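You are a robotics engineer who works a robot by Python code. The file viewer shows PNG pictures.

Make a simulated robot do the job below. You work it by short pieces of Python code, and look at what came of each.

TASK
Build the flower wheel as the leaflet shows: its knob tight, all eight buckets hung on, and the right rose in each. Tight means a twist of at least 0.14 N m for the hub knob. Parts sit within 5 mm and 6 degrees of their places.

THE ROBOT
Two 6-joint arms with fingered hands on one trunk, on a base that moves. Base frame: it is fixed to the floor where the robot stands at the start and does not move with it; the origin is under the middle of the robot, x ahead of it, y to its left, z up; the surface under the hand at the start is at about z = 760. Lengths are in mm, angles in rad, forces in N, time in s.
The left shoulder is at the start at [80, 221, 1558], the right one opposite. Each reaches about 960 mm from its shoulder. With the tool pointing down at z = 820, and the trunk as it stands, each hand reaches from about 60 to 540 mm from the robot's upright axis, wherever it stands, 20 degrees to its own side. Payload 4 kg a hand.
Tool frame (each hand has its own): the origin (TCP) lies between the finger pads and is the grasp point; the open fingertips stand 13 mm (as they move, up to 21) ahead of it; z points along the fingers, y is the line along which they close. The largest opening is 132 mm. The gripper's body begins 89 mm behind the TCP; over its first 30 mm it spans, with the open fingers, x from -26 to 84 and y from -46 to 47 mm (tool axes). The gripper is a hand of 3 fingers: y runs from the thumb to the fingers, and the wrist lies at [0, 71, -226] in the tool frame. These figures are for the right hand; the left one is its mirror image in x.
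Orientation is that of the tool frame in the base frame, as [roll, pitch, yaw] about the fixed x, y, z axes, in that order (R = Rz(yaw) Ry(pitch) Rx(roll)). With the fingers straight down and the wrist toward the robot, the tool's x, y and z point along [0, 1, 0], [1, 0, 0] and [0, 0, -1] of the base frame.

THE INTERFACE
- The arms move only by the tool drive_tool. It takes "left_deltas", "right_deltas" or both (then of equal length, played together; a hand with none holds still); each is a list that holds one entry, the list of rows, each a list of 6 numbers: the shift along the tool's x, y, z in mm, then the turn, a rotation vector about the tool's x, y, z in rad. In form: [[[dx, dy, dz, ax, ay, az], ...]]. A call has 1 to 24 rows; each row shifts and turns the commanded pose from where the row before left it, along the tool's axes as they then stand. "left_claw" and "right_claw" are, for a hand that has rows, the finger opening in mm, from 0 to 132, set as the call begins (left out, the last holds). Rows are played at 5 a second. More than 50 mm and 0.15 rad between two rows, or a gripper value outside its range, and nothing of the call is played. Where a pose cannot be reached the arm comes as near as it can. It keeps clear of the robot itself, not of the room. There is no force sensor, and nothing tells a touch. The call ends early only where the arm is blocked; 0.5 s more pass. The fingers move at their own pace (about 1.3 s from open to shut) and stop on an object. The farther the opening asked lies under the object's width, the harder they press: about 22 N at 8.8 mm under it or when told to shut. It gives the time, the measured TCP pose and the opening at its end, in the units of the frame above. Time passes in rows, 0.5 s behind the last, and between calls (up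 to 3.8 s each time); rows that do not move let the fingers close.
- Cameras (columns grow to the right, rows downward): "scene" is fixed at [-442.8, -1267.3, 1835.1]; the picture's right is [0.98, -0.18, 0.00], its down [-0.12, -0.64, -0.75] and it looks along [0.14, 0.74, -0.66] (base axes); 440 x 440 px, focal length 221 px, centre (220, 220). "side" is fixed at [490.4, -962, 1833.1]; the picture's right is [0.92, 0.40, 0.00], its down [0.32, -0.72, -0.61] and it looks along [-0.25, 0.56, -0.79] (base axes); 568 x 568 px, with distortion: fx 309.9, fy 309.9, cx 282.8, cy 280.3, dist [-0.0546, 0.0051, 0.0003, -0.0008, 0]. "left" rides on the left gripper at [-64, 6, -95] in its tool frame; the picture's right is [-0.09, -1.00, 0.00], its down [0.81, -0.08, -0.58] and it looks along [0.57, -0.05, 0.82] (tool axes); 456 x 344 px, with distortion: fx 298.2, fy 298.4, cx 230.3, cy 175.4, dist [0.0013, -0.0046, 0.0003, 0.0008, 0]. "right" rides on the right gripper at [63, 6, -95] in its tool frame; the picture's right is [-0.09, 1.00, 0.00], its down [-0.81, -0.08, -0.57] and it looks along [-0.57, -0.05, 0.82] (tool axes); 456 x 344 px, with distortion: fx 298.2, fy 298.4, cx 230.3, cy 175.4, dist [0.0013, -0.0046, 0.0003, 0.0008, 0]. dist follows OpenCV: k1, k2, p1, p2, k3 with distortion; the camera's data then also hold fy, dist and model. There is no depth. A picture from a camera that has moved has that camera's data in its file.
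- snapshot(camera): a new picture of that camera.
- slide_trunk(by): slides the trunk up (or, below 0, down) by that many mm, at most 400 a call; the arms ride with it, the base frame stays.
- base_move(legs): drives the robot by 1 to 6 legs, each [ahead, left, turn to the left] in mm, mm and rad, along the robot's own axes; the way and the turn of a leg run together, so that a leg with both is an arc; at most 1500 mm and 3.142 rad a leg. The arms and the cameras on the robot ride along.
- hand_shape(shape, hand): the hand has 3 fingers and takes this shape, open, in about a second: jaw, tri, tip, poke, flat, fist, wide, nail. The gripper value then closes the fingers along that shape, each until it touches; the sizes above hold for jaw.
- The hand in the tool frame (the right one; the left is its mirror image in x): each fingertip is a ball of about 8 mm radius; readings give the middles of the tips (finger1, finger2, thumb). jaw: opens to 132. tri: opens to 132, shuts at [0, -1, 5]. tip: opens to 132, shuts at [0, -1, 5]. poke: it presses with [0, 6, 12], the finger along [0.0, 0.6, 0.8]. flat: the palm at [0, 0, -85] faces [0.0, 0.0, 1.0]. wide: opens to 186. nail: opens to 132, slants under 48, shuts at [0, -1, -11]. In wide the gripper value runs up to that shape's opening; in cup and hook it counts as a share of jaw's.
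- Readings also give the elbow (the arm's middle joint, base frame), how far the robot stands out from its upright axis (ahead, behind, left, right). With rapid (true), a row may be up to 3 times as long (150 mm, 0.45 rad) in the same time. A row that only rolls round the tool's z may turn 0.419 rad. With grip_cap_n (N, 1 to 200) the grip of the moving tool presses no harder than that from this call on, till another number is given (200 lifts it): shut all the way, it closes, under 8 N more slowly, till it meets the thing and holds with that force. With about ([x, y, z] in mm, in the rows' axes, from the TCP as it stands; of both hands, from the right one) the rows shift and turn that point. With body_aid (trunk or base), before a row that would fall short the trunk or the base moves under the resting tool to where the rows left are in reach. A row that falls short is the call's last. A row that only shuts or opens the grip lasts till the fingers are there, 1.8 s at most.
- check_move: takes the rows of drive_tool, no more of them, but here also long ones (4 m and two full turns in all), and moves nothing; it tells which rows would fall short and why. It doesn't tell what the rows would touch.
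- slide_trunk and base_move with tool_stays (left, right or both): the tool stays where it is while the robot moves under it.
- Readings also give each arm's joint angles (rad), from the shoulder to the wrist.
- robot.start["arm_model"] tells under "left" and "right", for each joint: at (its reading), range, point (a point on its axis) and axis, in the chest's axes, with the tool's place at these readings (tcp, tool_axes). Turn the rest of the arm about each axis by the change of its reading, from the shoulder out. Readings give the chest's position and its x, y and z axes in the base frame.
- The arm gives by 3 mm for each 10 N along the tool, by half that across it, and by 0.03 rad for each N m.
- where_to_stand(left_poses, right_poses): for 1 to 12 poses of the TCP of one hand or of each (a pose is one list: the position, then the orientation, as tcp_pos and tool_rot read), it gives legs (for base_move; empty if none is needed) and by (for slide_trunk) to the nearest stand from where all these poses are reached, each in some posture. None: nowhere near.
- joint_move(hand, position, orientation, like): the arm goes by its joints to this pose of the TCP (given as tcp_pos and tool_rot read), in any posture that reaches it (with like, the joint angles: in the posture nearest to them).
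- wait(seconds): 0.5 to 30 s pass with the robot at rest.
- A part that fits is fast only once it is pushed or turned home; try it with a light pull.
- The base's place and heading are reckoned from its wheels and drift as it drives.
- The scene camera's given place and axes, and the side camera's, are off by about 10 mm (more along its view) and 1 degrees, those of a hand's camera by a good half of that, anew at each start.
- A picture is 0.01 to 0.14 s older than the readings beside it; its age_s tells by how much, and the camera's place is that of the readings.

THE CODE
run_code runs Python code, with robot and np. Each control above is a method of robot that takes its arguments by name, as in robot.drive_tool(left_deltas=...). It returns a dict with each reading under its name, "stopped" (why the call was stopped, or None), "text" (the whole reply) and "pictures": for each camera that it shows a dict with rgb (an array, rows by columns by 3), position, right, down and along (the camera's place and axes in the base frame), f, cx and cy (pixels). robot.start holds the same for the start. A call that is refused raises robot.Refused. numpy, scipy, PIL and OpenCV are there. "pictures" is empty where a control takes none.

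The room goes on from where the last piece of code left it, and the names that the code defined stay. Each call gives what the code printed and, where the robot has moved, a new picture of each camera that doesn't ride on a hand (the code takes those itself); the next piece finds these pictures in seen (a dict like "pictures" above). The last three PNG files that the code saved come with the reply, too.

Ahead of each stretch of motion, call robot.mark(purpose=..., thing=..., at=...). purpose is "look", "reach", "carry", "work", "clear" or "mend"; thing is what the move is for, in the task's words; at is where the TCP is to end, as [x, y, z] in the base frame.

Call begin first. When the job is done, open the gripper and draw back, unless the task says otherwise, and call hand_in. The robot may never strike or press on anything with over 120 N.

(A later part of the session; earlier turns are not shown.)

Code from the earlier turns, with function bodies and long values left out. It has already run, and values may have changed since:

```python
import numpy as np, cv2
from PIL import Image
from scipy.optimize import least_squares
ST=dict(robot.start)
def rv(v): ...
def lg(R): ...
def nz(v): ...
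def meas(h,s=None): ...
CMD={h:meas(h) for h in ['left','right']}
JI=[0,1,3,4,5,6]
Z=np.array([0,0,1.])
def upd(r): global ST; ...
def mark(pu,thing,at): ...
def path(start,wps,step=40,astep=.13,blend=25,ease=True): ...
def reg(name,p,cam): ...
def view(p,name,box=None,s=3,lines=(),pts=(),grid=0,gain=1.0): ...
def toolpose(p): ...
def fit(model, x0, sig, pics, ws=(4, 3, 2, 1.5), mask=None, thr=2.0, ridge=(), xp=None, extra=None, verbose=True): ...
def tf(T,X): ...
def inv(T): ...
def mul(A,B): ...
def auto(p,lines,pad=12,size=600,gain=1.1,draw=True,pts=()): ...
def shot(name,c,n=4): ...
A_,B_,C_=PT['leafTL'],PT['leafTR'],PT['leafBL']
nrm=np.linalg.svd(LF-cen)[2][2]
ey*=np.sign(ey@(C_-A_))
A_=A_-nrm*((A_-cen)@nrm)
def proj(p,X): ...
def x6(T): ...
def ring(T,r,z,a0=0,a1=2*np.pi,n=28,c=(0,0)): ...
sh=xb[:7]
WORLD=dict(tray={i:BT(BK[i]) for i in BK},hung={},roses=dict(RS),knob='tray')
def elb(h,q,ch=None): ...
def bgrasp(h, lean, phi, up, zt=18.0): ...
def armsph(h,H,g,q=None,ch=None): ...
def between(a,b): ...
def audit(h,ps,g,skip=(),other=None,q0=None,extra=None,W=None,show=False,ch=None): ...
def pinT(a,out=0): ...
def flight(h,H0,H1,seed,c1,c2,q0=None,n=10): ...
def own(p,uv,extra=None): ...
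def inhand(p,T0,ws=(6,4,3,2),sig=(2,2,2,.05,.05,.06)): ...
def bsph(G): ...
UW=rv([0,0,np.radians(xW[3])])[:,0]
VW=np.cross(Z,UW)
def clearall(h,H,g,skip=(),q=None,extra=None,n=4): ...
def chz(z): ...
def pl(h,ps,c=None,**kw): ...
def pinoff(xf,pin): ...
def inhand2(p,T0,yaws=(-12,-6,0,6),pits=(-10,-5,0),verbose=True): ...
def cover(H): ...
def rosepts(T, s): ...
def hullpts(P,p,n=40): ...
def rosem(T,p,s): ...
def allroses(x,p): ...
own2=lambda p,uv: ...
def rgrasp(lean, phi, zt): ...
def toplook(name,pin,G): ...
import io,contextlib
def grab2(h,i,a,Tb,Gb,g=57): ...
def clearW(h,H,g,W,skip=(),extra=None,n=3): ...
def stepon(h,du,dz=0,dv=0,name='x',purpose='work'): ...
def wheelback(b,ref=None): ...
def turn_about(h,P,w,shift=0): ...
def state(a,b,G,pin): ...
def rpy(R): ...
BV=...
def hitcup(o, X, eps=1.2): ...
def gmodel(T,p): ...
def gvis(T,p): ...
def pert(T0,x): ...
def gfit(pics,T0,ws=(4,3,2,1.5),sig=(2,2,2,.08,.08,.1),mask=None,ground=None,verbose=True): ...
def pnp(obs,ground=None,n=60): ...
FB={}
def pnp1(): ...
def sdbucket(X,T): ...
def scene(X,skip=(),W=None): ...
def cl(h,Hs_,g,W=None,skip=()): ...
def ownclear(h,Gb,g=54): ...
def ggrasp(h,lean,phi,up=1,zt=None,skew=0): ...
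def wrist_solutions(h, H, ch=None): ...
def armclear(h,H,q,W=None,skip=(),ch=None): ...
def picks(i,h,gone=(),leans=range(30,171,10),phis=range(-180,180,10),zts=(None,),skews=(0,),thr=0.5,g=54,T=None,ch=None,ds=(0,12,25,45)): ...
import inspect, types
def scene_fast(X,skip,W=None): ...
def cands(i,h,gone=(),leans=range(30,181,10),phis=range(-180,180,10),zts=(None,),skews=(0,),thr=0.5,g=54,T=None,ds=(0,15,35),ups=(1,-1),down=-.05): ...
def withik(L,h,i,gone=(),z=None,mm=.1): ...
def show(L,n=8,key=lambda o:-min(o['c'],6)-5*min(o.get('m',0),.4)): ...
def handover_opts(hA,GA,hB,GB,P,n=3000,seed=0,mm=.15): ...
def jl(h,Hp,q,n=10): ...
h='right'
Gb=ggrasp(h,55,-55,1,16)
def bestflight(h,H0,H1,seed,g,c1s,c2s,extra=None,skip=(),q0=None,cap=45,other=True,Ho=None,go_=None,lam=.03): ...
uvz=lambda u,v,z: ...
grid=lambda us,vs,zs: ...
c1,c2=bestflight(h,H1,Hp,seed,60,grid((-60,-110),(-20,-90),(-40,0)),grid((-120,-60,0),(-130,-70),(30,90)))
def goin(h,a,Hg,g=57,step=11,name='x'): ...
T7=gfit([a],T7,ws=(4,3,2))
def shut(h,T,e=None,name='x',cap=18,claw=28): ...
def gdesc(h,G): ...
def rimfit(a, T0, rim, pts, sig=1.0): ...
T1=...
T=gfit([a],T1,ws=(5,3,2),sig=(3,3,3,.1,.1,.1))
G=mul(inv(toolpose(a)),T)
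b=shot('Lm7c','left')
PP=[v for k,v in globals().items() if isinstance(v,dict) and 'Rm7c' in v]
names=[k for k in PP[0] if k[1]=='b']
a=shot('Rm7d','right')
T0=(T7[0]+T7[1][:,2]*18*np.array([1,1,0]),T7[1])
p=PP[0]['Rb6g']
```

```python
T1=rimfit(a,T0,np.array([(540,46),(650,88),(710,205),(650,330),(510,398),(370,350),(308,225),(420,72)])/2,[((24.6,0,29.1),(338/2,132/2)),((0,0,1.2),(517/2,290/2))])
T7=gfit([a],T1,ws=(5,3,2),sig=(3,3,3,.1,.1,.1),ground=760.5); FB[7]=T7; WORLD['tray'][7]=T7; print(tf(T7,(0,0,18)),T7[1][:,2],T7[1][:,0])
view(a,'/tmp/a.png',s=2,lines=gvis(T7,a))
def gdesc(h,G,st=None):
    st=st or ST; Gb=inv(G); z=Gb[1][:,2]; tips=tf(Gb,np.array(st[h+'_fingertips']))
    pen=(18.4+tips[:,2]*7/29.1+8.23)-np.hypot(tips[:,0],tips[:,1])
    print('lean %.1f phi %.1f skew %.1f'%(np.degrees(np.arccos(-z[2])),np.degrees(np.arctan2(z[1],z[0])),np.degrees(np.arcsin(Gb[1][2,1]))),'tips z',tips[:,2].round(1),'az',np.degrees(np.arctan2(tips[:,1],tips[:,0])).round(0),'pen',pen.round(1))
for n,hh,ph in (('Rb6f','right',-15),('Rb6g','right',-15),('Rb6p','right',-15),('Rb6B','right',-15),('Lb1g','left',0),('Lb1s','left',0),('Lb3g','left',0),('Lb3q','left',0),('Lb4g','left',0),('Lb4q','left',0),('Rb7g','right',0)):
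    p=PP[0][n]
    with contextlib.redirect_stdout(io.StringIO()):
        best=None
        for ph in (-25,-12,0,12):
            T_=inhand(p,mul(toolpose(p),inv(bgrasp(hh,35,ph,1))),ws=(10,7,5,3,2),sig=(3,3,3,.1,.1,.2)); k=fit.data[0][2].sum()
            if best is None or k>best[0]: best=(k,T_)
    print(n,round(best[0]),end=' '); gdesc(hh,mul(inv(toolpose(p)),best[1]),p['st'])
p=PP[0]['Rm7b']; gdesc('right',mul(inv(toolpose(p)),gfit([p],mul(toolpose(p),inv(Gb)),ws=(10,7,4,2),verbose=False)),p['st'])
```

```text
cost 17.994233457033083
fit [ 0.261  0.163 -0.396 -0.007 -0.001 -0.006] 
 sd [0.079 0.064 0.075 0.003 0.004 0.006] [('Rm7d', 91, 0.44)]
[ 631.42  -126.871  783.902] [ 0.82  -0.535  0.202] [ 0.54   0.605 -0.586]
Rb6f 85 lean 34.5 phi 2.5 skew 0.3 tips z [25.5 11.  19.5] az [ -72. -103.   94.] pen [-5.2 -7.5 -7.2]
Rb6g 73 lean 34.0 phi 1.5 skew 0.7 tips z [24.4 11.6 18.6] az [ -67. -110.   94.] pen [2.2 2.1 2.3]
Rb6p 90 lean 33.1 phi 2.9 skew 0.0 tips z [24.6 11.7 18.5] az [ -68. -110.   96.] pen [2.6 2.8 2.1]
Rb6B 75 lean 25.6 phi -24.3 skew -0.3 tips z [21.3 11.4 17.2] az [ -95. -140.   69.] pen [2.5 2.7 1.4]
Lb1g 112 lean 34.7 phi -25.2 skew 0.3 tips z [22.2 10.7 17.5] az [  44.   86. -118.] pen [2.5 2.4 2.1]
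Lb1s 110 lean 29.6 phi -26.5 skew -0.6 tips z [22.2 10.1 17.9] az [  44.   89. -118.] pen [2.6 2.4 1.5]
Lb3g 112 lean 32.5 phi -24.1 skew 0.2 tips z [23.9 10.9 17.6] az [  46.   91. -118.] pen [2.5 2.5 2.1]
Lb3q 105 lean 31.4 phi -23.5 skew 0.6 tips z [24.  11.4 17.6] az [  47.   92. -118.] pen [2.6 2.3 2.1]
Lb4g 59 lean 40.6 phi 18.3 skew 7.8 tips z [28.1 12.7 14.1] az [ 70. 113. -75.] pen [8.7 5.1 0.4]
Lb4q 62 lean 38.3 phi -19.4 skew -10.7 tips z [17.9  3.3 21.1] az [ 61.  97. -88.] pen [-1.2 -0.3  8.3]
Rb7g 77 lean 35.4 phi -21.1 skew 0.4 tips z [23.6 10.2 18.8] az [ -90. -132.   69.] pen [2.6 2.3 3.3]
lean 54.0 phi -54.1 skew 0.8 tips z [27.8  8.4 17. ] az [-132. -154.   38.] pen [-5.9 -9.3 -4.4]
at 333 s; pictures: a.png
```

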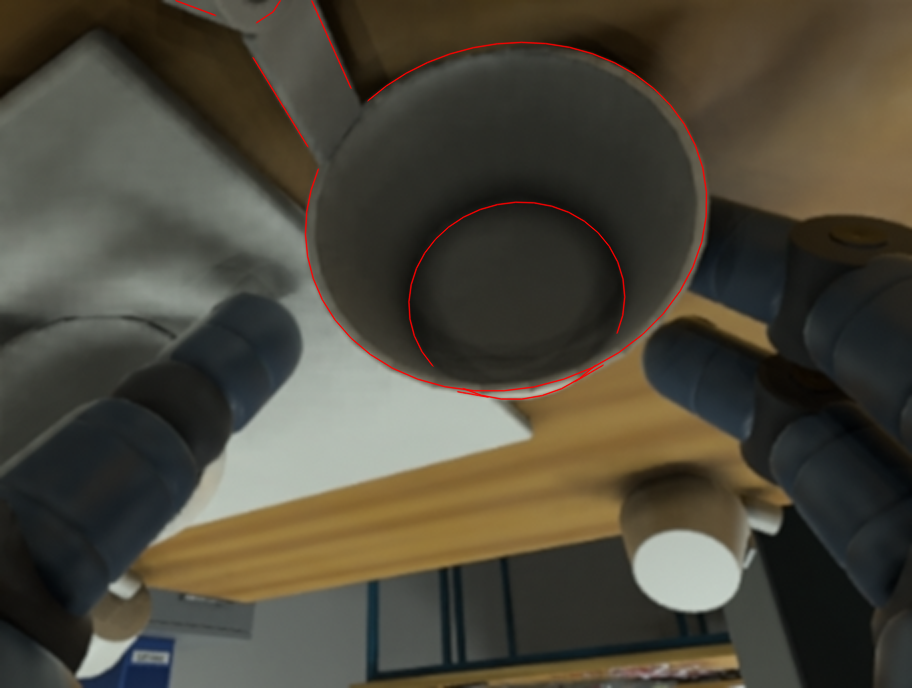

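```python
for z in (None,1360,1320):
    L=cands(7,h,leans=(30,35,40,45),phis=range(-70,-29,5),zts=(16,),skews=(0,5),ups=(1,),thr=2); K_=[o for o in withik(L,h,7,z=z) if o['q'][5]<0]; print(z); show(K_,8,key=lambda o:o['lean']-min(o['c'],5)-20*min(o['m'],.4))
L=cands(6,h,gone=(7,),leans=(25,30,35,40,45),phis=range(-85,-34,5),zts=(16,),skews=(0,5,10),ups=(1,),thr=1)
for z in (None,1360,1320):
    K_=[o for o in withik(L,h,6,gone=(7,),z=z) if o['q'][5]<0]; print('F6',z,len(L)); show(K_,8,key=lambda o:o['sk']*.3-min(o['c'],6)-20*min(o['m'],.3))
```

```text
None
1360
    {'up': 1, 'lean': 45, 'phi': -50, 'zt': 16, 'sk': 5, 'c': 5.9, 'k': 'table', 'm': 0.35} hd 136 pitch 56 [ 0.08  0.81  0.39  0.98 -1.34  2.03]
    {'up': 1, 'lean': 45, 'phi': -55, 'zt': 16, 'sk': 5, 'c': 7.6, 'k': 'leaflet', 'm': 0.33} hd 143 pitch 57 [ 0.06  0.83  0.36  0.91 -1.32  2.1 ]
    {'up': 1, 'lean': 45, 'phi': -45, 'zt': 16, 'sk': 5, 'c': 3.0, 'k': 'table', 'm': 0.33} hd 130 pitch 55 [ 0.1   0.81  0.36  1.06 -1.36  1.93]
    {'up': 1, 'lean': 45, 'phi': -60, 'zt': 16, 'sk': 5, 'c': 6.7, 'k': 'leaflet', 'm': 0.2} hd 149 pitch 57 [ 0.04  0.91  0.23  0.85 -1.26  2.13]
1320
    {'up': 1, 'lean': 45, 'phi': -60, 'zt': 16, 'sk': 5, 'c': 6.7, 'k': 'leaflet', 'm': 0.56} hd 149 pitch 57 [ 0.04  0.74  0.68  0.8  -1.45  2.35]
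    {'up': 1, 'lean': 45, 'phi': -55, 'zt': 16, 'sk': 5, 'c': 7.6, 'k': 'leaflet', 'm': 0.55} hd 143 pitch 57 [ 0.06  0.72  0.71  0.87 -1.46  2.28]
    {'up': 1, 'lean': 45, 'phi': -50, 'zt': 16, 'sk': 0, 'c': 5.1, 'k': 'leaflet', 'm': 0.51} hd 143 pitch 57 [ 0.07  0.76  0.61  0.93 -1.5   2.14]
    {'up': 1, 'lean': 45, 'phi': -50, 'zt': 16, 'sk': 5, 'c': 5.9, 'k': 'table', 'm': 0.54} hd 136 pitch 56 [ 0.08  0.7   0.73  0.95 -1.47  2.21]
    {'up': 1, 'lean': 45, 'phi': -65, 'zt': 16, 'sk': 5, 'c': 3.8, 'k': 'plate', 'm': 0.57} hd 156 pitch 56 [ 0.02  0.78  0.64  0.73 -1.44  2.4 ]
    {'up': 1, 'lean': 45, 'phi': -55, 'zt': 16, 'sk': 0, 'c': 3.7, 'k': 'leaflet', 'm': 0.53} hd 149 pitch 57 [ 0.05  0.79  0.58  0.86 -1.48  2.2 ]
    {'up': 1, 'lean': 45, 'phi': -45, 'zt': 16, 'sk': 0, 'c': 3.7, 'k': 'table', 'm': 0.49} hd 136 pitch 56 [ 0.09  0.75  0.62  1.   -1.51  2.07]
    {'up': 1, 'lean': 45, 'phi': -45, 'zt': 16, 'sk': 5, 'c': 3.0, 'k': 'table', 'm': 0.53} hd 130 pitch 55 [ 0.1   0.68  0.72  1.02 -1.48  2.14]
F6 None 40
    {'up': 1, 'lean': 45, 'phi': -65, 'zt': 16, 'sk': 10, 'c': 5.0, 'k': 'socket', 'm': 0.32} hd 135 pitch 59 [-0.11  0.81  0.36  0.8  -0.92  2.51]
    {'up': 1, 'lean': 45, 'phi': -60, 'zt': 16, 'sk': 10, 'c': 5.0, 'k': 'socket', 'm': 0.47} hd 128 pitch 59 [-0.1   0.72  0.5   0.87 -0.96  2.46]
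    {'up': 1, 'lean': 45, 'phi': -50, 'zt': 16, 'sk': 5, 'c': 2.7, 'k': 'socket', 'm': 0.38} hd 122 pitch 58 [-0.07  0.74  0.42  1.07 -1.01  2.16]
    {'up': 1, 'lean': 45, 'phi': -55, 'zt': 16, 'sk': 10, 'c': 3.6, 'k': 'wheel', 'm': 0.54} hd 121 pitch 58 [-0.08  0.67  0.57  0.95 -0.97  2.38]
    {'up': 1, 'lean': 45, 'phi': -55, 'zt': 16, 'sk': 5, 'c': 1.9, 'k': 'socket', 'm': 0.24} hd 128 pitch 58 [-0.08  0.82  0.28  1.01 -0.96  2.2 ]
    {'up': 1, 'lean': 40, 'phi': -50, 'zt': 16, 'sk': 10, 'c': 1.9, 'k': 'plate', 'm': 0.2} hd 117 pitch 52 [-0.04  0.81  0.24  1.21 -0.97  2.08]
F6 1360 40
    {'up': 1, 'lean': 35, 'phi': -60, 'zt': 16, 'sk': 10, 'c': 7.0, 'k': 'plate', 'm': 0.38} hd 126 pitch 49 [-0.05  0.79  0.41  1.   -1.07  2.46]
    {'up': 1, 'lean': 40, 'phi': -65, 'zt': 16, 'sk': 10, 'c': 6.4, 'k': 'socket', 'm': 0.37} hd 133 pitch 54 [-0.09  0.74  0.57  0.8  -1.08  2.64]
    {'up': 1, 'lean': 40, 'phi': -60, 'zt': 16, 'sk': 10, 'c': 6.2, 'k': 'socket', 'm': 0.44} hd 127 pitch 54 [-0.07  0.69  0.64  0.88 -1.09  2.56]
    {'up': 1, 'lean': 45, 'phi': -65, 'zt': 16, 'sk': 10, 'c': 5.0, 'k': 'socket', 'm': 0.31} hd 135 pitch 59 [-0.11  0.68  0.71  0.7  -1.09  2.7 ]
    {'up': 1, 'lean': 45, 'phi': -60, 'zt': 16, 'sk': 10, 'c': 5.0, 'k': 'socket', 'm': 0.38} hd 128 pitch 59 [-0.1   0.63  0.77  0.78 -1.09  2.62]
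    {'up': 1, 'lean': 40, 'phi': -55, 'zt': 16, 'sk': 10, 'c': 4.9, 'k': 'plate', 'm': 0.53} hd 122 pitch 53 [-0.05  0.65  0.68  0.97 -1.09  2.48]
    {'up': 1, 'lean': 40, 'phi': -70, 'zt': 16, 'sk': 10, 'c': 4.8, 'k': 'plate', 'm': 0.31} hd 138 pitch 54 [-0.1   0.81  0.45  0.74 -1.06  2.69]
    {'up': 1, 'lean': 35, 'phi': -65, 'zt': 16, 'sk': 10, 'c': 7.7, 'k': 'plate', 'm': 0.23} hd 131 pitch 49 [-0.06  0.87  0.26  0.94 -1.02  2.49]
F6 1320 40
    {'up': 1, 'lean': 30, 'phi': -65, 'zt': 16, 'sk': 10, 'c': 7.7, 'k': 'plate', 'm': 0.33} hd 129 pitch 45 [-0.04  0.78  0.54  0.93 -1.18  2.67]
    {'up': 1, 'lean': 30, 'phi': -60, 'zt': 16, 'sk': 10, 'c': 6.3, 'k': 'plate', 'm': 0.41} hd 126 pitch 44 [-0.03  0.75  0.58  1.01 -1.19  2.59]
    {'up': 1, 'lean': 35, 'phi': -60, 'zt': 16, 'sk': 10, 'c': 7.0, 'k': 'plate', 'm': 0.35} hd 126 pitch 49 [-0.05  0.68  0.74  0.91 -1.19  2.65]
    {'up': 1, 'lean': 40, 'phi': -60, 'zt': 16, 'sk': 10, 'c': 6.2, 'k': 'socket', 'm': 0.3} hd 127 pitch 54 [-0.07  0.64  0.86  0.83 -1.19  2.7 ]
    {'up': 1, 'lean': 35, 'phi': -65, 'zt': 16, 'sk': 10, 'c': 7.7, 'k': 'plate', 'm': 0.27} hd 131 pitch 49 [-0.06  0.72  0.7   0.84 -1.2   2.73]
    {'up': 1, 'lean': 35, 'phi': -65, 'zt': 16, 'sk': 5, 'c': 3.8, 'k': 'socket', 'm': 0.39} hd 137 pitch 48 [-0.07  0.84  0.46  0.87 -1.2   2.61]
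    {'up': 1, 'lean': 35, 'phi': -55, 'zt': 16, 'sk': 5, 'c': 3.7, 'k': 'socket', 'm': 0.52} hd 128 pitch 48 [-0.04  0.74  0.6   1.   -1.23  2.48]
    {'up': 1, 'lean': 35, 'phi': -60, 'zt': 16, 'sk': 5, 'c': 3.5, 'k': 'socket', 'm': 0.45} hd 133 pitch 49 [-0.05  0.78  0.55  0.93 -1.22  2.55]
at 333 s; pictures: none, as the robot has not moved
```

```python
def tipz(h,Gb,g=40):
    t=tf(Gb,np.array([[12,g/2+8,4.5],[-12,g/2+8,4.5],[0,-g/2-8,4.5]])); return t[:,2].round(1)
L=cands(7,h,leans=(45,48,51,54),phis=range(-65,-34,5),zts=(15,16.5),skews=(0,4,8),ups=(1,),thr=2)
L=[dict(o,tz=tipz(h,o['Gb']).tolist()) for o in L if tipz(h,o['Gb']).max()<24.5 and tipz(h,o['Gb']).min()>3]
for z in (None,1350):
    K_=[o for o in withik(L,h,7,z=z) if o['q'][5]<0]; print(z); show(K_,8,key=lambda o:o['lean']*.5-min(o['c'],6)-20*min(o['m'],.4))
for z in (1399,1350):
    ch=chz(z)
    Tu=(np.array([560,-170,760.5]),rv([0,0,np.radians(-30+50)]))
    for nm,hh,H in (('set',h,mul(Tu,ggrasp(h,45,-50,1,16,5))),('regr',h,mul(Tu,bgrasp(h,35,0,1,17.5))),('67',h,mul(pinT(67.5),bgrasp(h,35,0,1,17.5))),('67pre',h,mul(pinT(67.5,70),bgrasp(h,35,0,1,17.5))),('obs','left',CMD['left'])):
        print(z,nm,[(q[JI].round(2),round(elb(hh,q,ch))) for q in wrist_solutions(hh,H,ch) if q[5]<0])
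```

```text
None
    {'up': 1, 'lean': 51, 'phi': -60, 'zt': 16.5, 'sk': 8, 'c': 7.3, 'k': 'plate', 'tz': [22.0, 3.5, 20.5], 'm': 0.42} hd 147 pitch 63 [ 0.02  0.75  0.46  0.8  -1.19  2.17]
    {'up': 1, 'lean': 51, 'phi': -55, 'zt': 16.5, 'sk': 8, 'c': 9.7, 'k': 'table', 'tz': [22.0, 3.5, 20.5], 'm': 0.47} hd 139 pitch 63 [ 0.05  0.72  0.5   0.88 -1.21  2.1 ]
    {'up': 1, 'lean': 51, 'phi': -50, 'zt': 16.5, 'sk': 8, 'c': 6.7, 'k': 'table', 'tz': [22.0, 3.5, 20.5], 'm': 0.48} hd 131 pitch 62 [ 0.07  0.7   0.52  0.96 -1.23  2.01]
    {'up': 1, 'lean': 51, 'phi': -50, 'zt': 15, 'sk': 4, 'c': 6.9, 'k': 'table', 'tz': [22.4, 3.8, 17.0], 'm': 0.34} hd 136 pitch 62 [ 0.06  0.78  0.37  0.96 -1.24  1.93]
    {'up': 1, 'lean': 54, 'phi': -60, 'zt': 15, 'sk': 4, 'c': 6.3, 'k': 'plate', 'tz': [22.8, 3.4, 17.0], 'm': 0.47} hd 154 pitch 66 [ 0.    0.74  0.51  0.75 -1.21  2.15]
    {'up': 1, 'lean': 54, 'phi': -60, 'zt': 16.5, 'sk': 4, 'c': 6.7, 'k': 'plate', 'tz': [24.3, 4.9, 18.5], 'm': 0.45} hd 154 pitch 66 [ 0.    0.75  0.49  0.75 -1.21  2.14]
    {'up': 1, 'lean': 54, 'phi': -60, 'zt': 16.5, 'sk': 8, 'c': 7.3, 'k': 'plate', 'tz': [22.4, 3.1, 20.5], 'm': 0.58} hd 149 pitch 66 [ 0.01  0.68  0.62  0.75 -1.2   2.22]
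    {'up': 1, 'lean': 54, 'phi': -55, 'zt': 15, 'sk': 4, 'c': 9.3, 'k': 'plate', 'tz': [22.8, 3.4, 17.0], 'm': 0.53} hd 145 pitch 66 [ 0.03  0.7   0.56  0.83 -1.24  2.08]
1350
    {'up': 1, 'lean': 45, 'phi': -60, 'zt': 16.5, 'sk': 8, 'c': 7.3, 'k': 'plate', 'tz': [21.1, 4.3, 20.5], 'm': 0.54} hd 145 pitch 57 [ 0.05  0.75  0.57  0.82 -1.34  2.29]
    {'up': 1, 'lean': 45, 'phi': -55, 'zt': 15, 'sk': 4, 'c': 7.5, 'k': 'leaflet', 'tz': [21.6, 4.7, 17.0], 'm': 0.43} hd 144 pitch 57 [ 0.06  0.8   0.47  0.89 -1.37  2.15]
    {'up': 1, 'lean': 45, 'phi': -55, 'zt': 16.5, 'sk': 4, 'c': 6.4, 'k': 'leaflet', 'tz': [23.1, 6.2, 18.5], 'm': 0.41} hd 144 pitch 57 [ 0.06  0.81  0.45  0.89 -1.36  2.14]
    {'up': 1, 'lean': 45, 'phi': -55, 'zt': 16.5, 'sk': 8, 'c': 8.6, 'k': 'table', 'tz': [21.1, 4.3, 20.5], 'm': 0.56} hd 139 pitch 57 [ 0.07  0.73  0.6   0.9  -1.36  2.22]
    {'up': 1, 'lean': 45, 'phi': -50, 'zt': 16.5, 'sk': 4, 'c': 6.1, 'k': 'table', 'tz': [23.1, 6.2, 18.5], 'm': 0.43} hd 138 pitch 56 [ 0.08  0.79  0.47  0.96 -1.39  2.07]
    {'up': 1, 'lean': 45, 'phi': -50, 'zt': 15, 'sk': 4, 'c': 5.8, 'k': 'table', 'tz': [21.6, 4.7, 17.0], 'm': 0.45} hd 138 pitch 56 [ 0.08  0.78  0.49  0.96 -1.39  2.08]
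    {'up': 1, 'lean': 45, 'phi': -50, 'zt': 16.5, 'sk': 8, 'c': 5.6, 'k': 'table', 'tz': [21.1, 4.3, 20.5], 'm': 0.57} hd 133 pitch 56 [ 0.09  0.71  0.6   0.98 -1.37  2.14]
    {'up': 1, 'lean': 45, 'phi': -60, 'zt': 15, 'sk': 4, 'c': 6.3, 'k': 'plate', 'tz': [21.6, 4.7, 17.0], 'm': 0.37} hd 150 pitch 57 [ 0.04  0.84  0.41  0.82 -1.34  2.21]
1399 set [(array([-0.19, -0.18,  1.59,  0.44, -0.39,  1.7 ]), 71)]
1399 regr [(array([ 0.16,  0.02,  1.49,  0.9 , -1.46,  0.75]), 119)]
1399 67 [(array([-0.45,  0.31,  2.02,  0.19, -1.45,  2.13]), 151)]
1399 67pre [(array([-0.58,  0.2 ,  2.18,  0.1 , -1.49,  2.23]), 117)]
1399 obs [(array([ 0.61,  0.17,  1.57,  1.97, -1.44,  1.45]), 182)]
1350 set [(array([-0.19, -0.2 ,  1.76,  0.33, -0.52,  1.83]), 68)]
1350 regr [(array([ 0.16,  0.01,  1.65,  0.89, -1.55,  0.87]), 115)]
1350 67 [(array([-0.45,  0.4 ,  2.06,  0.19, -1.58,  2.16]), 170)]
1350 67pre [(array([-0.58,  0.3 ,  2.22,  0.1 , -1.64,  2.24]), 134)]
1350 obs [(array([ 0.61,  0.18,  1.69,  1.95, -1.38,  1.58]), 188)]
at 333 s; pictures: none, as the robot has not moved
```

```python
Gb=ggrasp(h,45,-55,1,17.2,5); Hg=mul(T7,Gb); print(tipz(h,Gb),Hg[0],clearall(h,Hg,62,skip=('b7',)))
ps=path(CMD[h],[Hg],step=8,astep=.06); print(len(ps),[clearall(h,H,62,n=2) for H in ps])
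```

```text
[23.3  6.4 19.7] [ 633.344 -127.155  787.493] [('leaflet', 7.3, [66.0, -2.0, -103.0]), ('table', 9.1, [12.0, 39.0, 4.0]), ('plate', 9.8, [0.0, -39.0, 4.0]), ('b6', 30.7, [0.0, -39.0, 4.0])]
4 [[('b7', 5.2, [12.0, 39.0, 4.0]), ('plate', 6.6, [0.0, -39.0, 4.0])], [('b7', 6.1, [12.0, 39.0, 4.0]), ('plate', 7.9, [0.0, -39.0, 4.0])], [('b7', 7.0, [12.0, 39.0, 4.0]), ('table', 9.0, [12.0, 39.0, 4.0])], [('b7', 7.3, [12.0, 39.0, 4.0]), ('leaflet', 7.3, [66.0, -2.0, -103.0])]]
at 333 s; pictures: none, as the robot has not moved
```

```python
Gb=ggrasp(h,48,-53,1,17.2,6); Hg=mul(T7,Gb); print(tipz(h,Gb),Hg[0],clearall(h,Hg,62,skip=('b7',)))
mark('mend','bucket',Hg[0])
m0={k:meas(k) for k in ('left','right')}
r_=upd(robot.slide_trunk(by=-50,tool_stays='both')); print(r_['text'])
for k in m0: print(k,meas(k)[0]-m0[k][0],lg(meas(k)[1]@m0[k][1].T),meas(k)[0]-CMD[k][0])
```

```text
[23.2  5.5 20.2] [ 633.1   -127.175  787.646] [('table', 8.2, [12.0, 39.0, 4.0]), ('plate', 11.3, [0.0, -39.0, 4.0]), ('leaflet', 13.5, [66.0, -2.0, -103.0]), ('b6', 31.2, [0.0, -39.0, 4.0])]
clock: 334.1
left_tcp_pos: [606.8, 309.7, 1062.9]
left_tool_rot: [-1.834, 0.226, -2.352]
left_finger_gap: 131.5
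left_shape: jaw
left_fingertips: [[-11.8, 74.3, 5.6], [11.5, 74.2, 4.7], [-0.4, -76.2, 4.4]]
left_joint angles: [0.621, 0.173, 0.0, 1.702, 1.962, -1.391, 1.576]
left_elbow: [162.6, 283.6, 988.4]
right_tcp_pos: [617.7, -108.0, 785.7]
right_tool_rot: [3.116, 0.412, -0.683]
right_finger_gap: 61.7
right_shape: jaw
right_fingertips: [[12.2, 38.7, 5.0], [-12.0, 38.5, 5.3], [0.3, -40.4, 4.0]]
right_joint angles: [-0.007, 0.538, 0.0, 0.988, 0.764, -1.382, 2.311]
right_elbow: [305.5, -221.9, 1052.9]
trunk travel left (down, up): [-603.0, 237.0]
robot x, y, heading: [4.9, -1.1, -0.002]
stands out: [723.0, 290.0, 538.0, 292.0]
chest position: [4.7, 0.5, 1351.8]
chest axes: [[1.0, 0.0, -0.0027], [0.0, 1.0, -0.0006], [0.0027, 0.0006, 1.0]]
left [0.1 0.5 0.3] [ 0.     0.    -0.001] [-1.689  1.546  0.947]
right [ 1.2  1.6 -0.2] [0. 0. 0.] [-1.327  1.048  1.215]
at 334 s; pictures: scene, side
```

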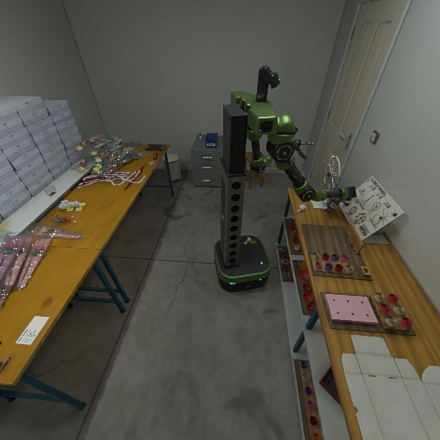

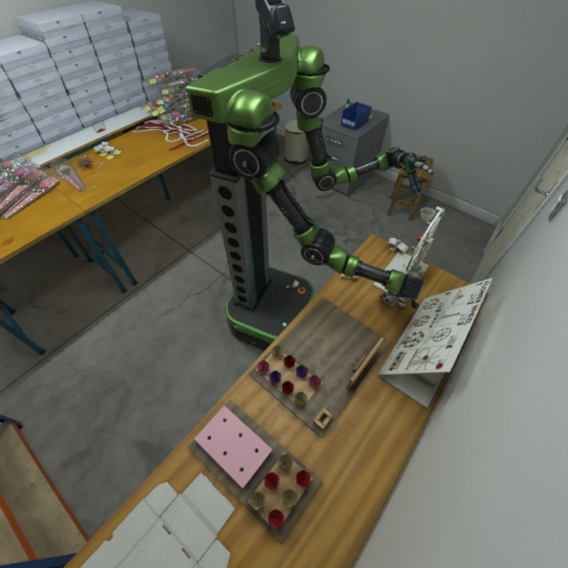

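```python
H1=(Hg[0]-Z*1.0,Hg[1])
pl(h,path(CMD[h],[H1],step=8,astep=.06),None)
a=shot('Rm7e',h); T7=gfit([a],T7,ws=(6,4,3,2)); G=mul(inv(toolpose(a)),T7); gdesc(h,G); e=toolpose(a)[0]-mul(T7,Gb)[0]; print('off',e,e@Hg[1])
view(a,'/tmp/a.png',s=1.6,lines=gvis(T7,a))
```

```text
right t 335.4 pos [ 633.4 -125.9  788.1] err [0.3   1.275 1.454] rot err [-0.001  0.002 -0.002] gap 61.7 q [ 0.063  0.672  0.     0.716  0.888 -1.388  2.206]
Rm7e cam-tool minus cmd [0.6 0.2 0.8] [ 0.7  3.3 -0. ]
fit [-1.844  2.044 -2.508 -0.014 -0.042 -0.025] 
 sd [0.077 0.097 0.082 0.004 0.004 0.005] [('Rm7e', 110, 0.49)]
lean 45.9 phi -47.4 skew -4.5 tips z [26.1  8.7 24.6] az [-131. -156.   41.] pen [-6.2 -9.3 -8.5]
off [ 2.537 -1.969  2.287] [ 1.613 -0.123 -3.595]
at 335 s; pictures: scene, side, a.png
```

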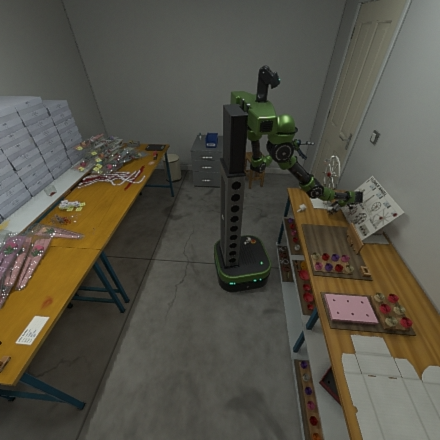

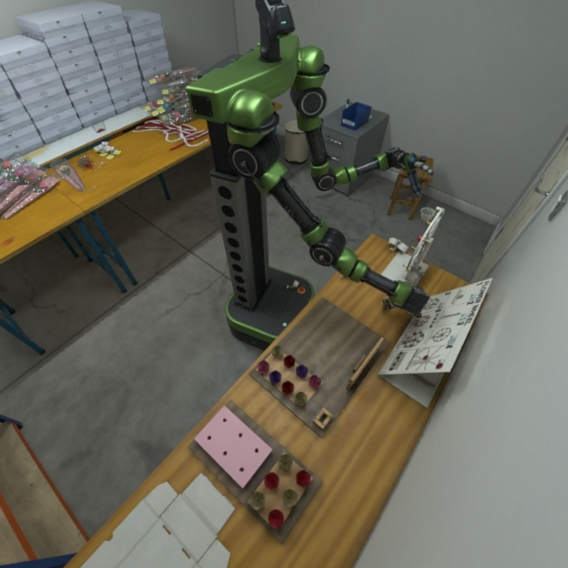

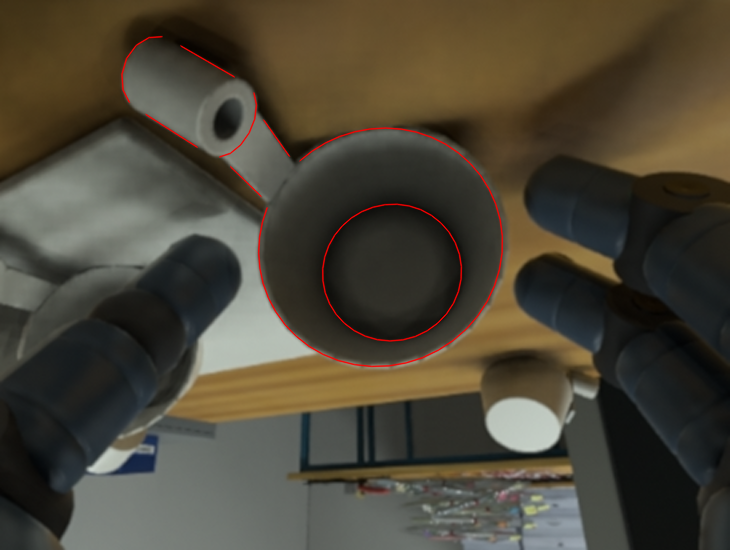

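```python
def gmodel2(T,p):
    # rim as a ridge (both edges), for views into the cup
    L=gmodel(T,p); o=tf(inv(T),p['position'])
    L[0]=ring(T,sh[0],sh[1],0.25,2*np.pi-.25,44); return L
def gfit2(pics,T0,ws=(4,3,2,1.5),sig=(2,2,2,.08,.08,.1),mask=None,ground=None,verbose=True,inner=False):
    def m(p,uv):
        ok=gmodel.vis.copy()
        if p['cam'] in ('left','right'): ok&=own(p,uv)
        if mask: ok&=mask(p,uv)
        return ok
    ex_=None if ground is None else (lambda x:[(tf(pert(T0,x),BV)[:,2].min()-ground)/.7])
    x=fit(lambda x,p:gmodel2(pert(T0,x),p),np.zeros(6),sig,pics,ws=ws,mask=m,extra=ex_,verbose=verbose,ridge=(0,)); return pert(T0,x)
for f_ in (lambda:inhand(a,FB[7],sig=(3,3,3,.1,.1,.1)),lambda:gfit2([a],FB[7],ws=(6,4,3,2))):
    Tn=f_(); gdesc(h,mul(inv(toolpose(a)),Tn)); print((toolpose(a)[0]-mul(Tn,Gb)[0])@Hg[1],tf(Tn,BV)[:,2].min())
Image.fromarray(auto(a,gvis(Tn,a),pad=10,size=900)).save('/tmp/a.png')
```

```text
fit [-1.854  1.337 -1.99  -0.019 -0.043 -0.021] 
 sd [0.067 0.086 0.063 0.004 0.003 0.005] [('Rm7e', 119, 0.4)]
lean 45.6 phi -47.5 skew -4.7 tips z [25.5  8.1 24.2] az [-131. -156.   40.] pen [-5.9 -8.8 -9.1]
[ 1.474 -0.628 -2.981] 759.6288947426337
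fit [-1.779  1.285 -2.096 -0.023 -0.048 -0.024] 
 sd [0.081 0.091 0.069 0.004 0.004 0.006] [('Rm7e', 100, 0.45)]
lean 45.3 phi -47.4 skew -4.6 tips z [25.4  8.1 24.1] az [-130. -156.   40.] pen [-5.9 -8.8 -9.2]
[ 1.418 -0.664 -2.969] 759.5208041158802
at 335 s; pictures: a.png
```

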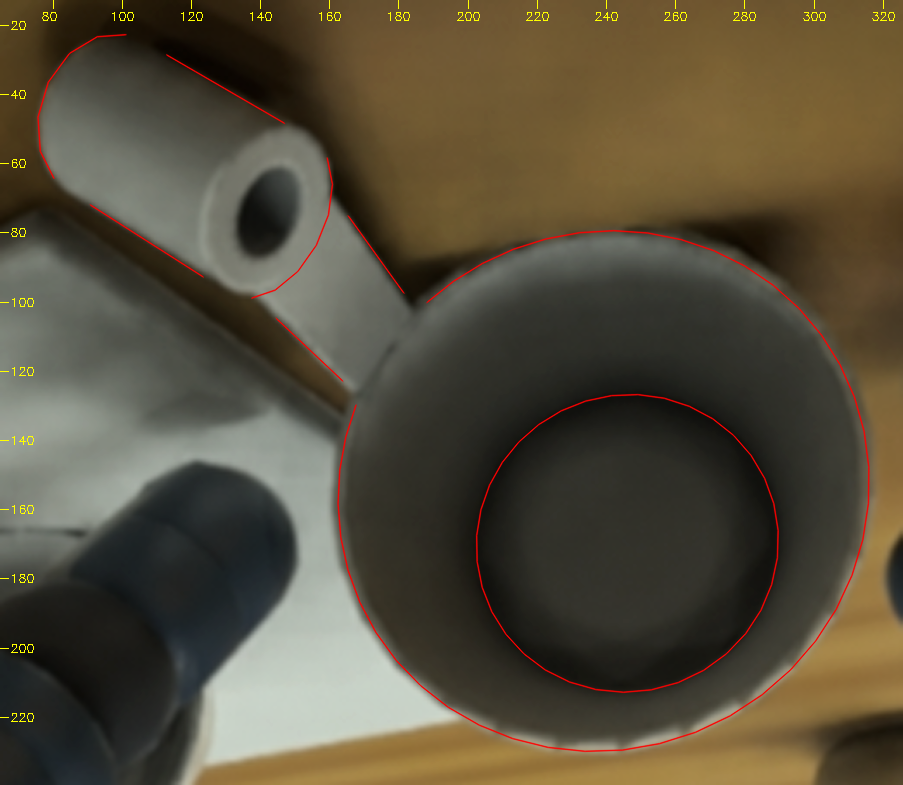

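```python
T7=Tn; e=toolpose(a)[0]-mul(T7,Gb)[0]
def shut(h,T,e=None,name='x',cap=7,claw=28,n=2,ff=None):
    Hc=CMD[h] if e is None else (CMD[h][0]-e,CMD[h][1])
    if e is not None: pl(h,[Hc],quiet=True)
    pl(h,[Hc]*n,claw,grip_cap_n=cap)
    a=shot(name,h); T=(ff or gfit2)([a],T,ws=(10,7,5,3,2),sig=(3,3,3,.15,.15,.15)); G=mul(inv(toolpose(a)),T); gdesc(h,G); view(a,'/tmp/a.png',s=1.6,lines=gvis(T,a)); return a,T,G
a,T,G=shut(h,T7,e*.8,'Rm7f',n=5)
```

```text
right t 337.5 pos [ 630.2 -125.2  785.7] err [-0.895  0.987  0.542] rot err [ 0.001  0.001 -0.   ] gap 41.1 q [ 0.059  0.663  0.     0.724  0.888 -1.386  2.208]
Rm7f cam-tool minus cmd [1.2 1.  0.8] [2.2 1.6 2. ]
fit [ 0.709 -0.128  0.674 -0.011 -0.011  0.006] 
 sd [0.066 0.097 0.065 0.005 0.004 0.006] [('Rm7f', 95, 0.42)]
lean 44.4 phi -47.7 skew -4.4 tips z [23.1  6.2 19.7] az [-124. -159.   39.] pen [2.5 2.1 1.1]
at 338 s; pictures: scene, side, a.png
```

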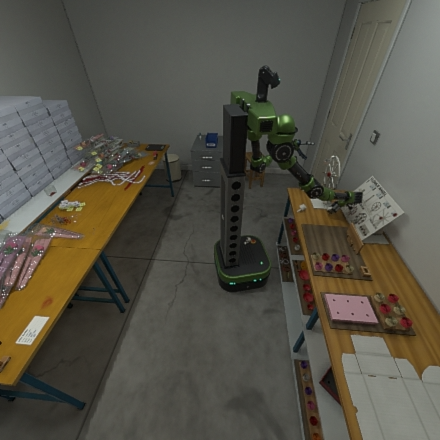

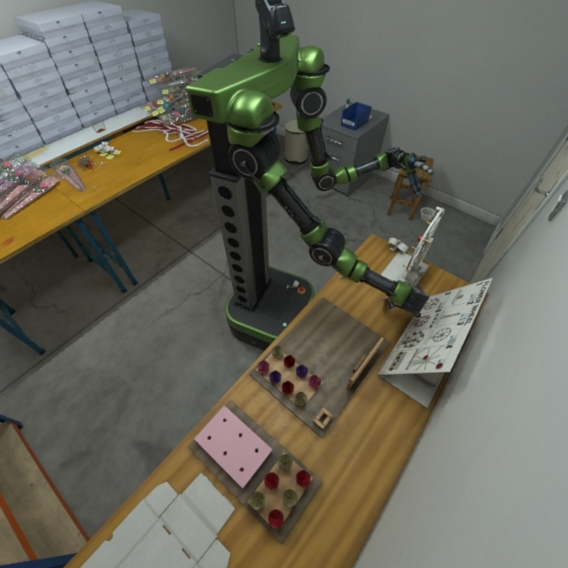

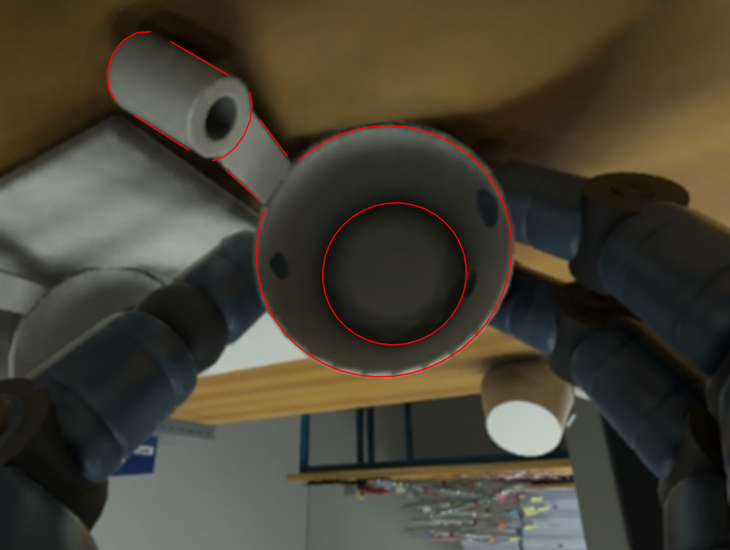

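```python
WORLD['tray'].pop(7,None)
for pin in (67.5,22.5,337.5,292.5,157.5):
    H=mul(pinT(pin),inv(G)); Hp=mul(pinT(pin,60),inv(G))
    print(pin,[(q[JI].round(2),round(elb(h,q))) for q in wrist_solutions(h,H) if q[5]<0],[(q[JI].round(2),round(elb(h,q))) for q in wrist_solutions(h,Hp) if q[5]<0],clearall(h,H,60,n=3),round(between(armsph(h,H,60),armsph('left',CMD['left'],132))))
```

```text
67.5 [(array([-0.71,  0.53,  1.71, -0.81, -1.5 ,  2.93]), 159)] [(array([-0.81,  0.47,  1.82, -0.88, -1.6 ,  2.94]), 129)] [('wheel', 4.5, [0.0, -38.0, 4.0]), ('h112.5', 21.0, [0.0, -52.0, -44.0]), ('knob', 62.0, [0.0, -38.0, 4.0])] 156
22.5 [(array([-0.62,  0.31,  1.83, -0.76, -1.39,  2.94]), 131)] [(array([-0.73,  0.23,  1.95, -0.83, -1.48,  2.98]), 105)] [('wheel', 2.6, [0.0, -47.0, -17.0]), ('h112.5', 50.0, [0.0, -18.0, -113.0]), ('knob', 50.8, [0.0, -52.0, -44.0])] 218
337.5 [] [] [('wheel', 2.5, [0.0, -38.0, 4.0]), ('knob', 39.3, [0.0, -18.0, -113.0]), ('socket', 47.0, [0.0, -52.0, -44.0])] 232
292.5 [(array([-0.71,  0.38,  1.23, -0.95, -1.09, -2.85]), 131)] [(array([-0.81,  0.29,  1.36, -0.97, -1.2 , -2.82]), 102)] [('socket', 1.9, [0.0, -38.0, 4.0]), ('wheel', 3.4, [0.0, -47.0, -17.0]), ('knob', 34.7, [66.0, -2.0, -103.0])] 182
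157.5 [(array([-0.85,  0.91,  0.8 , -0.96, -1.27, -2.85]), 192)] [(array([-0.94,  0.81,  0.99, -0.97, -1.38, -2.88]), 158)] [('wheel', 5.6, [0.0, -38.0, 4.0]), ('h112.5', 43.8, [12.0, 44.0, -10.0]), ('knob', 82.0, [12.0, 38.0, 4.0])] -14
at 338 s; pictures: none, as the robot has not moved
```

```python
Tu=(np.array([555,-175,763.2]),rv([0,0,np.radians(16)])); Hs=mul(Tu,inv(G)); seed=np.array([-.19,-.2,0,1.76,.33,-.52,1.83])
H0=CMD[h]; H1=(H0[0]+Z*14-UW*4-VW*5,H0[1]); H2=(Hs[0]+Z*22,Hs[1])
ex=bsph(G)
c1,c2=bestflight(h,H1,H2,seed,42,grid((-20,-50),(-20,-50),(20,50)),grid((0,20),(0,),(20,50)),extra=ex)
ps=path(H0,[H1]+flight(h,H1,H2,seed,c1,c2)+[(Hs[0]+Z*8,Hs[1])],step=26,astep=.142,blend=8)
Q=audit(h,ps,42,extra=ex,show=True)
```

```text
Traceback (most recent call last):
  File "code223", line 4, in <module>
    c1,c2=bestflight(h,H1,H2,seed,42,grid((-20,-50),(-20,-50),(20,50)),grid((0,20),(0,),(20,50)),extra=ex)
          ~~~~~~~~~~^^^^^^^^^^^^^^^^^^^^^^^^^^^^^^^^^^^^^^^^^^^^^^^^^^^^^^^^^^^^^^^^^^^^^^^^^^^^^^^^^^^^^^
  File "code207", line 11, in bestflight
    d=np.min([v-rr for v in scene(X,skip).values()],0).reshape(len(Hs_),-1).min(1)
                            ~~~~~^^^^^^^^
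  File "code192", line 10, in scene
    W=W or WORLD; o=_scene(X,(),W)
                    ~~~~~~^^^^^^^^
  File "code54", line 33, in scene
    o['leaflet']=sdbox(X,(A_,np.c_[ex,ey,np.cross(ex,ey)]),(0,0,-3),(420,300,3))
                                         ~~~~~~~~^^^^^^^
ValueError: incompatible dimensions for cross product
(dimension must be 2 or 3)
at 338 s; pictures: none, as the robot has not moved
```

```python
import dis,builtins
def gl(code):
    s_={i.argval for i in dis.get_instructions(code) if i.opname=='LOAD_GLOBAL'}
    for c_ in code.co_consts:
        if isinstance(c_,types.CodeType): s_|=gl(c_)
    return s_
use={}
for k_,v_ in list(globals().items()):
    if isinstance(v_,types.FunctionType) and v_.__code__.co_filename.startswith('code'):
        for n_ in gl(v_.__code__):
            if n_ in globals() and not callable(globals()[n_]) and not isinstance(globals()[n_],types.ModuleType): use.setdefault(n_,[]).append(k_)
print({k_:v_[:3] for k_,v_ in use.items()})
print(ey,A_)
import linecache
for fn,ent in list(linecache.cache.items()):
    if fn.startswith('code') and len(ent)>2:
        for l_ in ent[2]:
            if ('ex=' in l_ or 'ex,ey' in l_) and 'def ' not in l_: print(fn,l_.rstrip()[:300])
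```

```text
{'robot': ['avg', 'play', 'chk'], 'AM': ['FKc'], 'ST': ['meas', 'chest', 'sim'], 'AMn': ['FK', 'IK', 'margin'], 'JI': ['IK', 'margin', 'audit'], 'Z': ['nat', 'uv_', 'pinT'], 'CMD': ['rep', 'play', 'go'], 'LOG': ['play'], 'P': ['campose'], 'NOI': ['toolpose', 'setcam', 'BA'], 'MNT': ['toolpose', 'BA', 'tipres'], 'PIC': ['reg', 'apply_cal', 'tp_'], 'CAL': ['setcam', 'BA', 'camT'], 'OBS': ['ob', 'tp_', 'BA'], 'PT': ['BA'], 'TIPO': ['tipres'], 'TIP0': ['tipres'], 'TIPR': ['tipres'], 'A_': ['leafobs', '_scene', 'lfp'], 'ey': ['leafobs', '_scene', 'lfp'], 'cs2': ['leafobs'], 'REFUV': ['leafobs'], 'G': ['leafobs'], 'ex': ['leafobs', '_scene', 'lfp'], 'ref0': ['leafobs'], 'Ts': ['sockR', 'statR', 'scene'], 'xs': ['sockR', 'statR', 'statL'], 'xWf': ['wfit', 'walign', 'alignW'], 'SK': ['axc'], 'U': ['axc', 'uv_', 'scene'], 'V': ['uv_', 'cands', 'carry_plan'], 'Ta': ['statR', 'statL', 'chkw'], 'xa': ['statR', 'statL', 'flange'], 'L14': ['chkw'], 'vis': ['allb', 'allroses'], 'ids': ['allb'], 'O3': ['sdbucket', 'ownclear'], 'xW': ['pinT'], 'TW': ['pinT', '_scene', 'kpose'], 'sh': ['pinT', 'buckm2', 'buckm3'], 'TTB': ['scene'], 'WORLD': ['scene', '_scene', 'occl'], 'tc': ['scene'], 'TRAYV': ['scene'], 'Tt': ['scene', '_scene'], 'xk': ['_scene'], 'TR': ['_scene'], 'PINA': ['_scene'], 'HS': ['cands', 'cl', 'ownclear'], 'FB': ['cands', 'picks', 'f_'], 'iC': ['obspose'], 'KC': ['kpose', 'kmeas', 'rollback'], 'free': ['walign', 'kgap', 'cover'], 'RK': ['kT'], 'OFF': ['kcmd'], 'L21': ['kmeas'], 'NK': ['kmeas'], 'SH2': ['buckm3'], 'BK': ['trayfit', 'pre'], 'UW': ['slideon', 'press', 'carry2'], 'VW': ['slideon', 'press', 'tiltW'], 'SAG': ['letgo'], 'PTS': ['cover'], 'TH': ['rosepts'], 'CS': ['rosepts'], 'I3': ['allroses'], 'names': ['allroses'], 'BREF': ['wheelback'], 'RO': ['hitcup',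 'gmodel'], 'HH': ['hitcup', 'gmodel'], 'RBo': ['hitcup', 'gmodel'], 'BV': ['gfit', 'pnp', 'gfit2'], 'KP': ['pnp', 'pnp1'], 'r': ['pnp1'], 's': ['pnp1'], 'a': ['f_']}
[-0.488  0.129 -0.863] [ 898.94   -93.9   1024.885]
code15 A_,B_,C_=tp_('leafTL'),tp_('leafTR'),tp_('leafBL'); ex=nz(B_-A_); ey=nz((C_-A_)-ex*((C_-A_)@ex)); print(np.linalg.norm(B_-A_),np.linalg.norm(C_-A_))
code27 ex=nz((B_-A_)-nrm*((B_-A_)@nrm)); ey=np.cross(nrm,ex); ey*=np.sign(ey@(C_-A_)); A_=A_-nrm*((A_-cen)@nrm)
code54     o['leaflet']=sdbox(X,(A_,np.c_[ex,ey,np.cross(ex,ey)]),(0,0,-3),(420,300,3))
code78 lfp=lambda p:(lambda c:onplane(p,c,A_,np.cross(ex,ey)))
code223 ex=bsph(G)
at 338 s; pictures: none, as the robot has not moved
```

```python
ex=nz((B_-A_)-nrm*((B_-A_)@nrm)); names=list(WORLD['roses']); print(ex,ex@ey,clearall(h,Hg,62,n=3))
XB=bsph(G)
c1,c2=bestflight(h,H1,H2,seed,42,grid((-20,-50),(-20,-50),(20,50)),grid((0,20),(0,),(20,50)),extra=XB)
ps=path(H0,[H1]+flight(h,H1,H2,seed,c1,c2)+[(Hs[0]+Z*8,Hs[1])],step=26,astep=.142,blend=8)
Q=audit(h,ps,42,extra=XB,show=True)
```

```text
[-0.262 -0.965  0.004] -8.124972708818856e-17 [('table', 8.2, [12.0, 39.0, 4.0]), ('plate', 11.3, [0.0, -39.0, 4.0]), ('leaflet', 13.5, [66.0, -2.0, -103.0])]
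[(array([-20., -20.,  20.]), array([20., -0., 20.]), np.float64(47.1), 93, np.float64(0.27)), (array([-20., -20.,  20.]), array([ 0.,  0., 20.]), np.float64(46.2), 93, np.float64(0.27))]
0 [ 627. -129.  797.] [ 0.07  0.63  0.81  0.88 -1.42  2.24] 12 table 441 293
1 [ 625. -131.  801.] [ 0.06  0.52  1.04  0.86 -1.4   2.24] 16 table 438 262
2 [ 620. -134.  804.] [ 0.05  0.4   1.24  0.81 -1.36  2.24] 19 table 436 229
3 [ 614. -138.  808.] [ 0.04  0.3   1.42  0.75 -1.29  2.23] 24 table 434 198
4 [ 607. -143.  811.] [ 0.01  0.21  1.56  0.67 -1.22  2.22] 29 table 432 170
5 [ 598. -150.  815.] [-0.02  0.12  1.67  0.58 -1.13  2.21] 32 table 429 143
6 [ 589. -157.  817.] [-0.05  0.04  1.76  0.48 -1.03  2.2 ] 34 table 426 119
7 [ 580. -164.  818.] [-0.1  -0.04  1.82  0.38 -0.92  2.19] 35 table 426 99
8 [ 570. -169.  816.] [-0.15 -0.11  1.85  0.26 -0.8   2.18] 33 table 426 84
9 [ 560. -172.  811.] [-0.2  -0.16  1.85  0.15 -0.68  2.16] 28 table 425 74
10 [ 554. -172.  801.] [-0.24 -0.2   1.82  0.05 -0.58  2.15] 19 table 425 70
11 [ 553. -172.  791.] [-0.24 -0.2   1.79  0.05 -0.55  2.15] 9 table 428 71
right n 12 ikerr 0.000 margin 0.59 step 0.23 clear 9 table @11 hands 425 elbow 70 q [-0.24 -0.2   1.79  0.05 -0.55  2.15]
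at 338 s; pictures: none, as the robot has not moved
```

```python
mark('mend','bucket',Hs[0])
pl(h,ps)
a=shot('Rm7g',h); T=gfit2([a],mul(toolpose(a),G),ws=(6,4,3,2)); G=mul(inv(toolpose(a)),T); gdesc(h,G); print(x6(T), x6(mul(meas(h),G)))
view(a,'/tmp/a.png',s=1.6,lines=gvis(T,a))
```

```text
right t 340.4 pos [ 552.6 -172.   793.3] err [-0.888 -0.006  1.962] rot err [-0.002 -0.003 -0.003] gap 40.5 q [-0.246 -0.206  0.     1.806  0.044 -0.548  2.157]
Rm7g cam-tool minus cmd [-0.7 -2.5  2. ] [-1.5 -1.5 -0.1]
fit [ 0.854 -0.131  0.422  0.008 -0.006 -0.013] 
 sd [0.067 0.06  0.14  0.004 0.004 0.005] [('Rm7g', 98, 0.41)]
lean 44.5 phi -47.5 skew -3.9 tips z [23.  6. 19.] az [-125. -160.   41.] pen [2.3 1.4 1.3]
[ 555.226 -177.536  773.651   15.241    0.335   -0.374] [ 555.066 -175.02   773.595   15.076    0.307   -0.427]
at 340 s; pictures: scene, side, a.png
```

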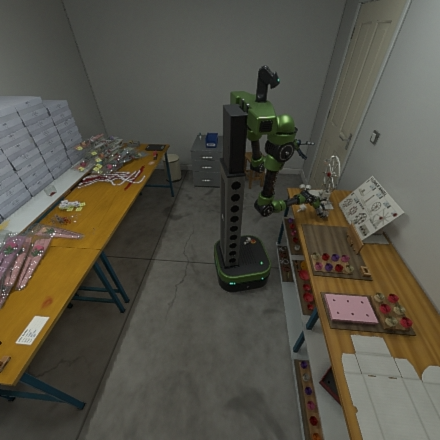

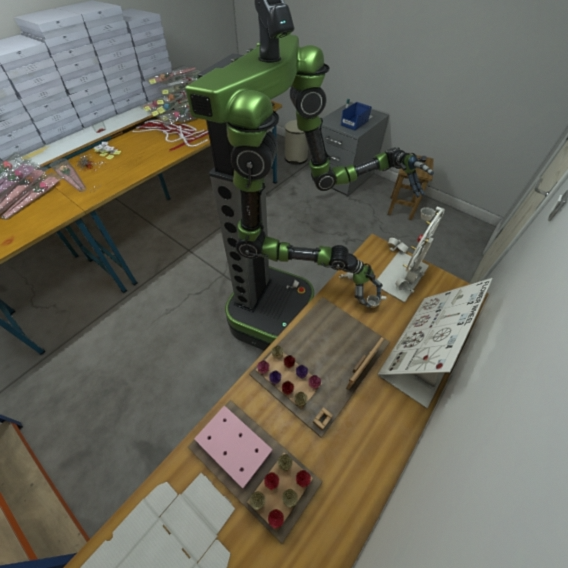

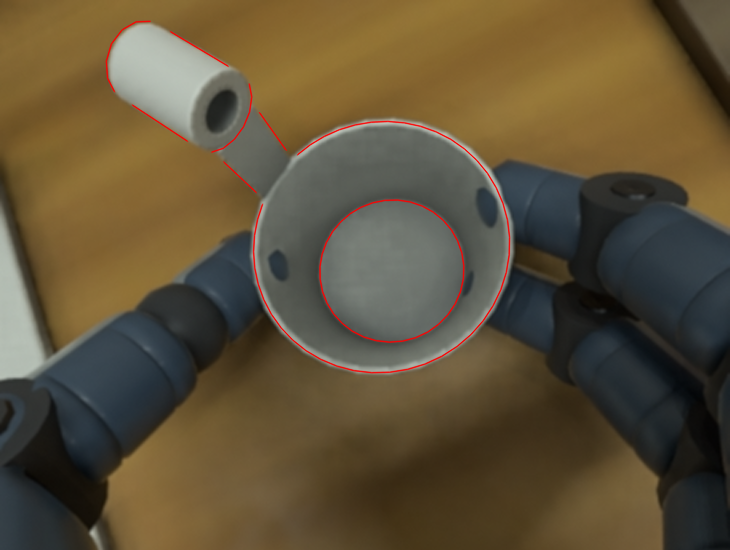

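```python
Hc=(CMD[h][0]-Z*10.2,CMD[h][1]); mark('mend','bucket',Hc[0])
pl(h,path(CMD[h],[Hc],step=4),quiet=True)
pl(h,[Hc]*2,60)
a=shot('Rm7h',h); T0=(T[0]-Z*13,rv([0,0,np.radians(x6(T)[3])])); Tu=gfit2([a],T0,ws=(8,6,4,3,2)); print(x6(Tu)); gdesc(h,mul(inv(toolpose(a)),Tu))
view(a,'/tmp/a.png',s=1.6,lines=gvis(Tu,a))
```

```text
right t 343.5 pos [ 553.6 -170.5  783.5] err [0.112 1.494 2.362] rot err [-0.006 -0.002 -0.001] gap 60.6 q [-0.25  -0.201  0.     1.773  0.038 -0.522  2.162]
Rm7h cam-tool minus cmd [ 0.9 -0.8  3.4] [-4.6 -4.1  0.8]
fit [ 2.428  2.085 -1.061 -0.012 -0.035 -0.076] 
 sd [0.053 0.051 0.132 0.003 0.003 0.005] [('Rm7h', 113, 0.3)]
[ 558.312 -175.528  759.602   10.895   -0.637   -2.012]
lean 42.8 phi -43.6 skew -3.3 tips z [27.1 11.5 24.5] az [-125. -151.   44.] pen [ -6.1 -10.5  -6.5]
at 344 s; pictures: scene, side, a.png
```

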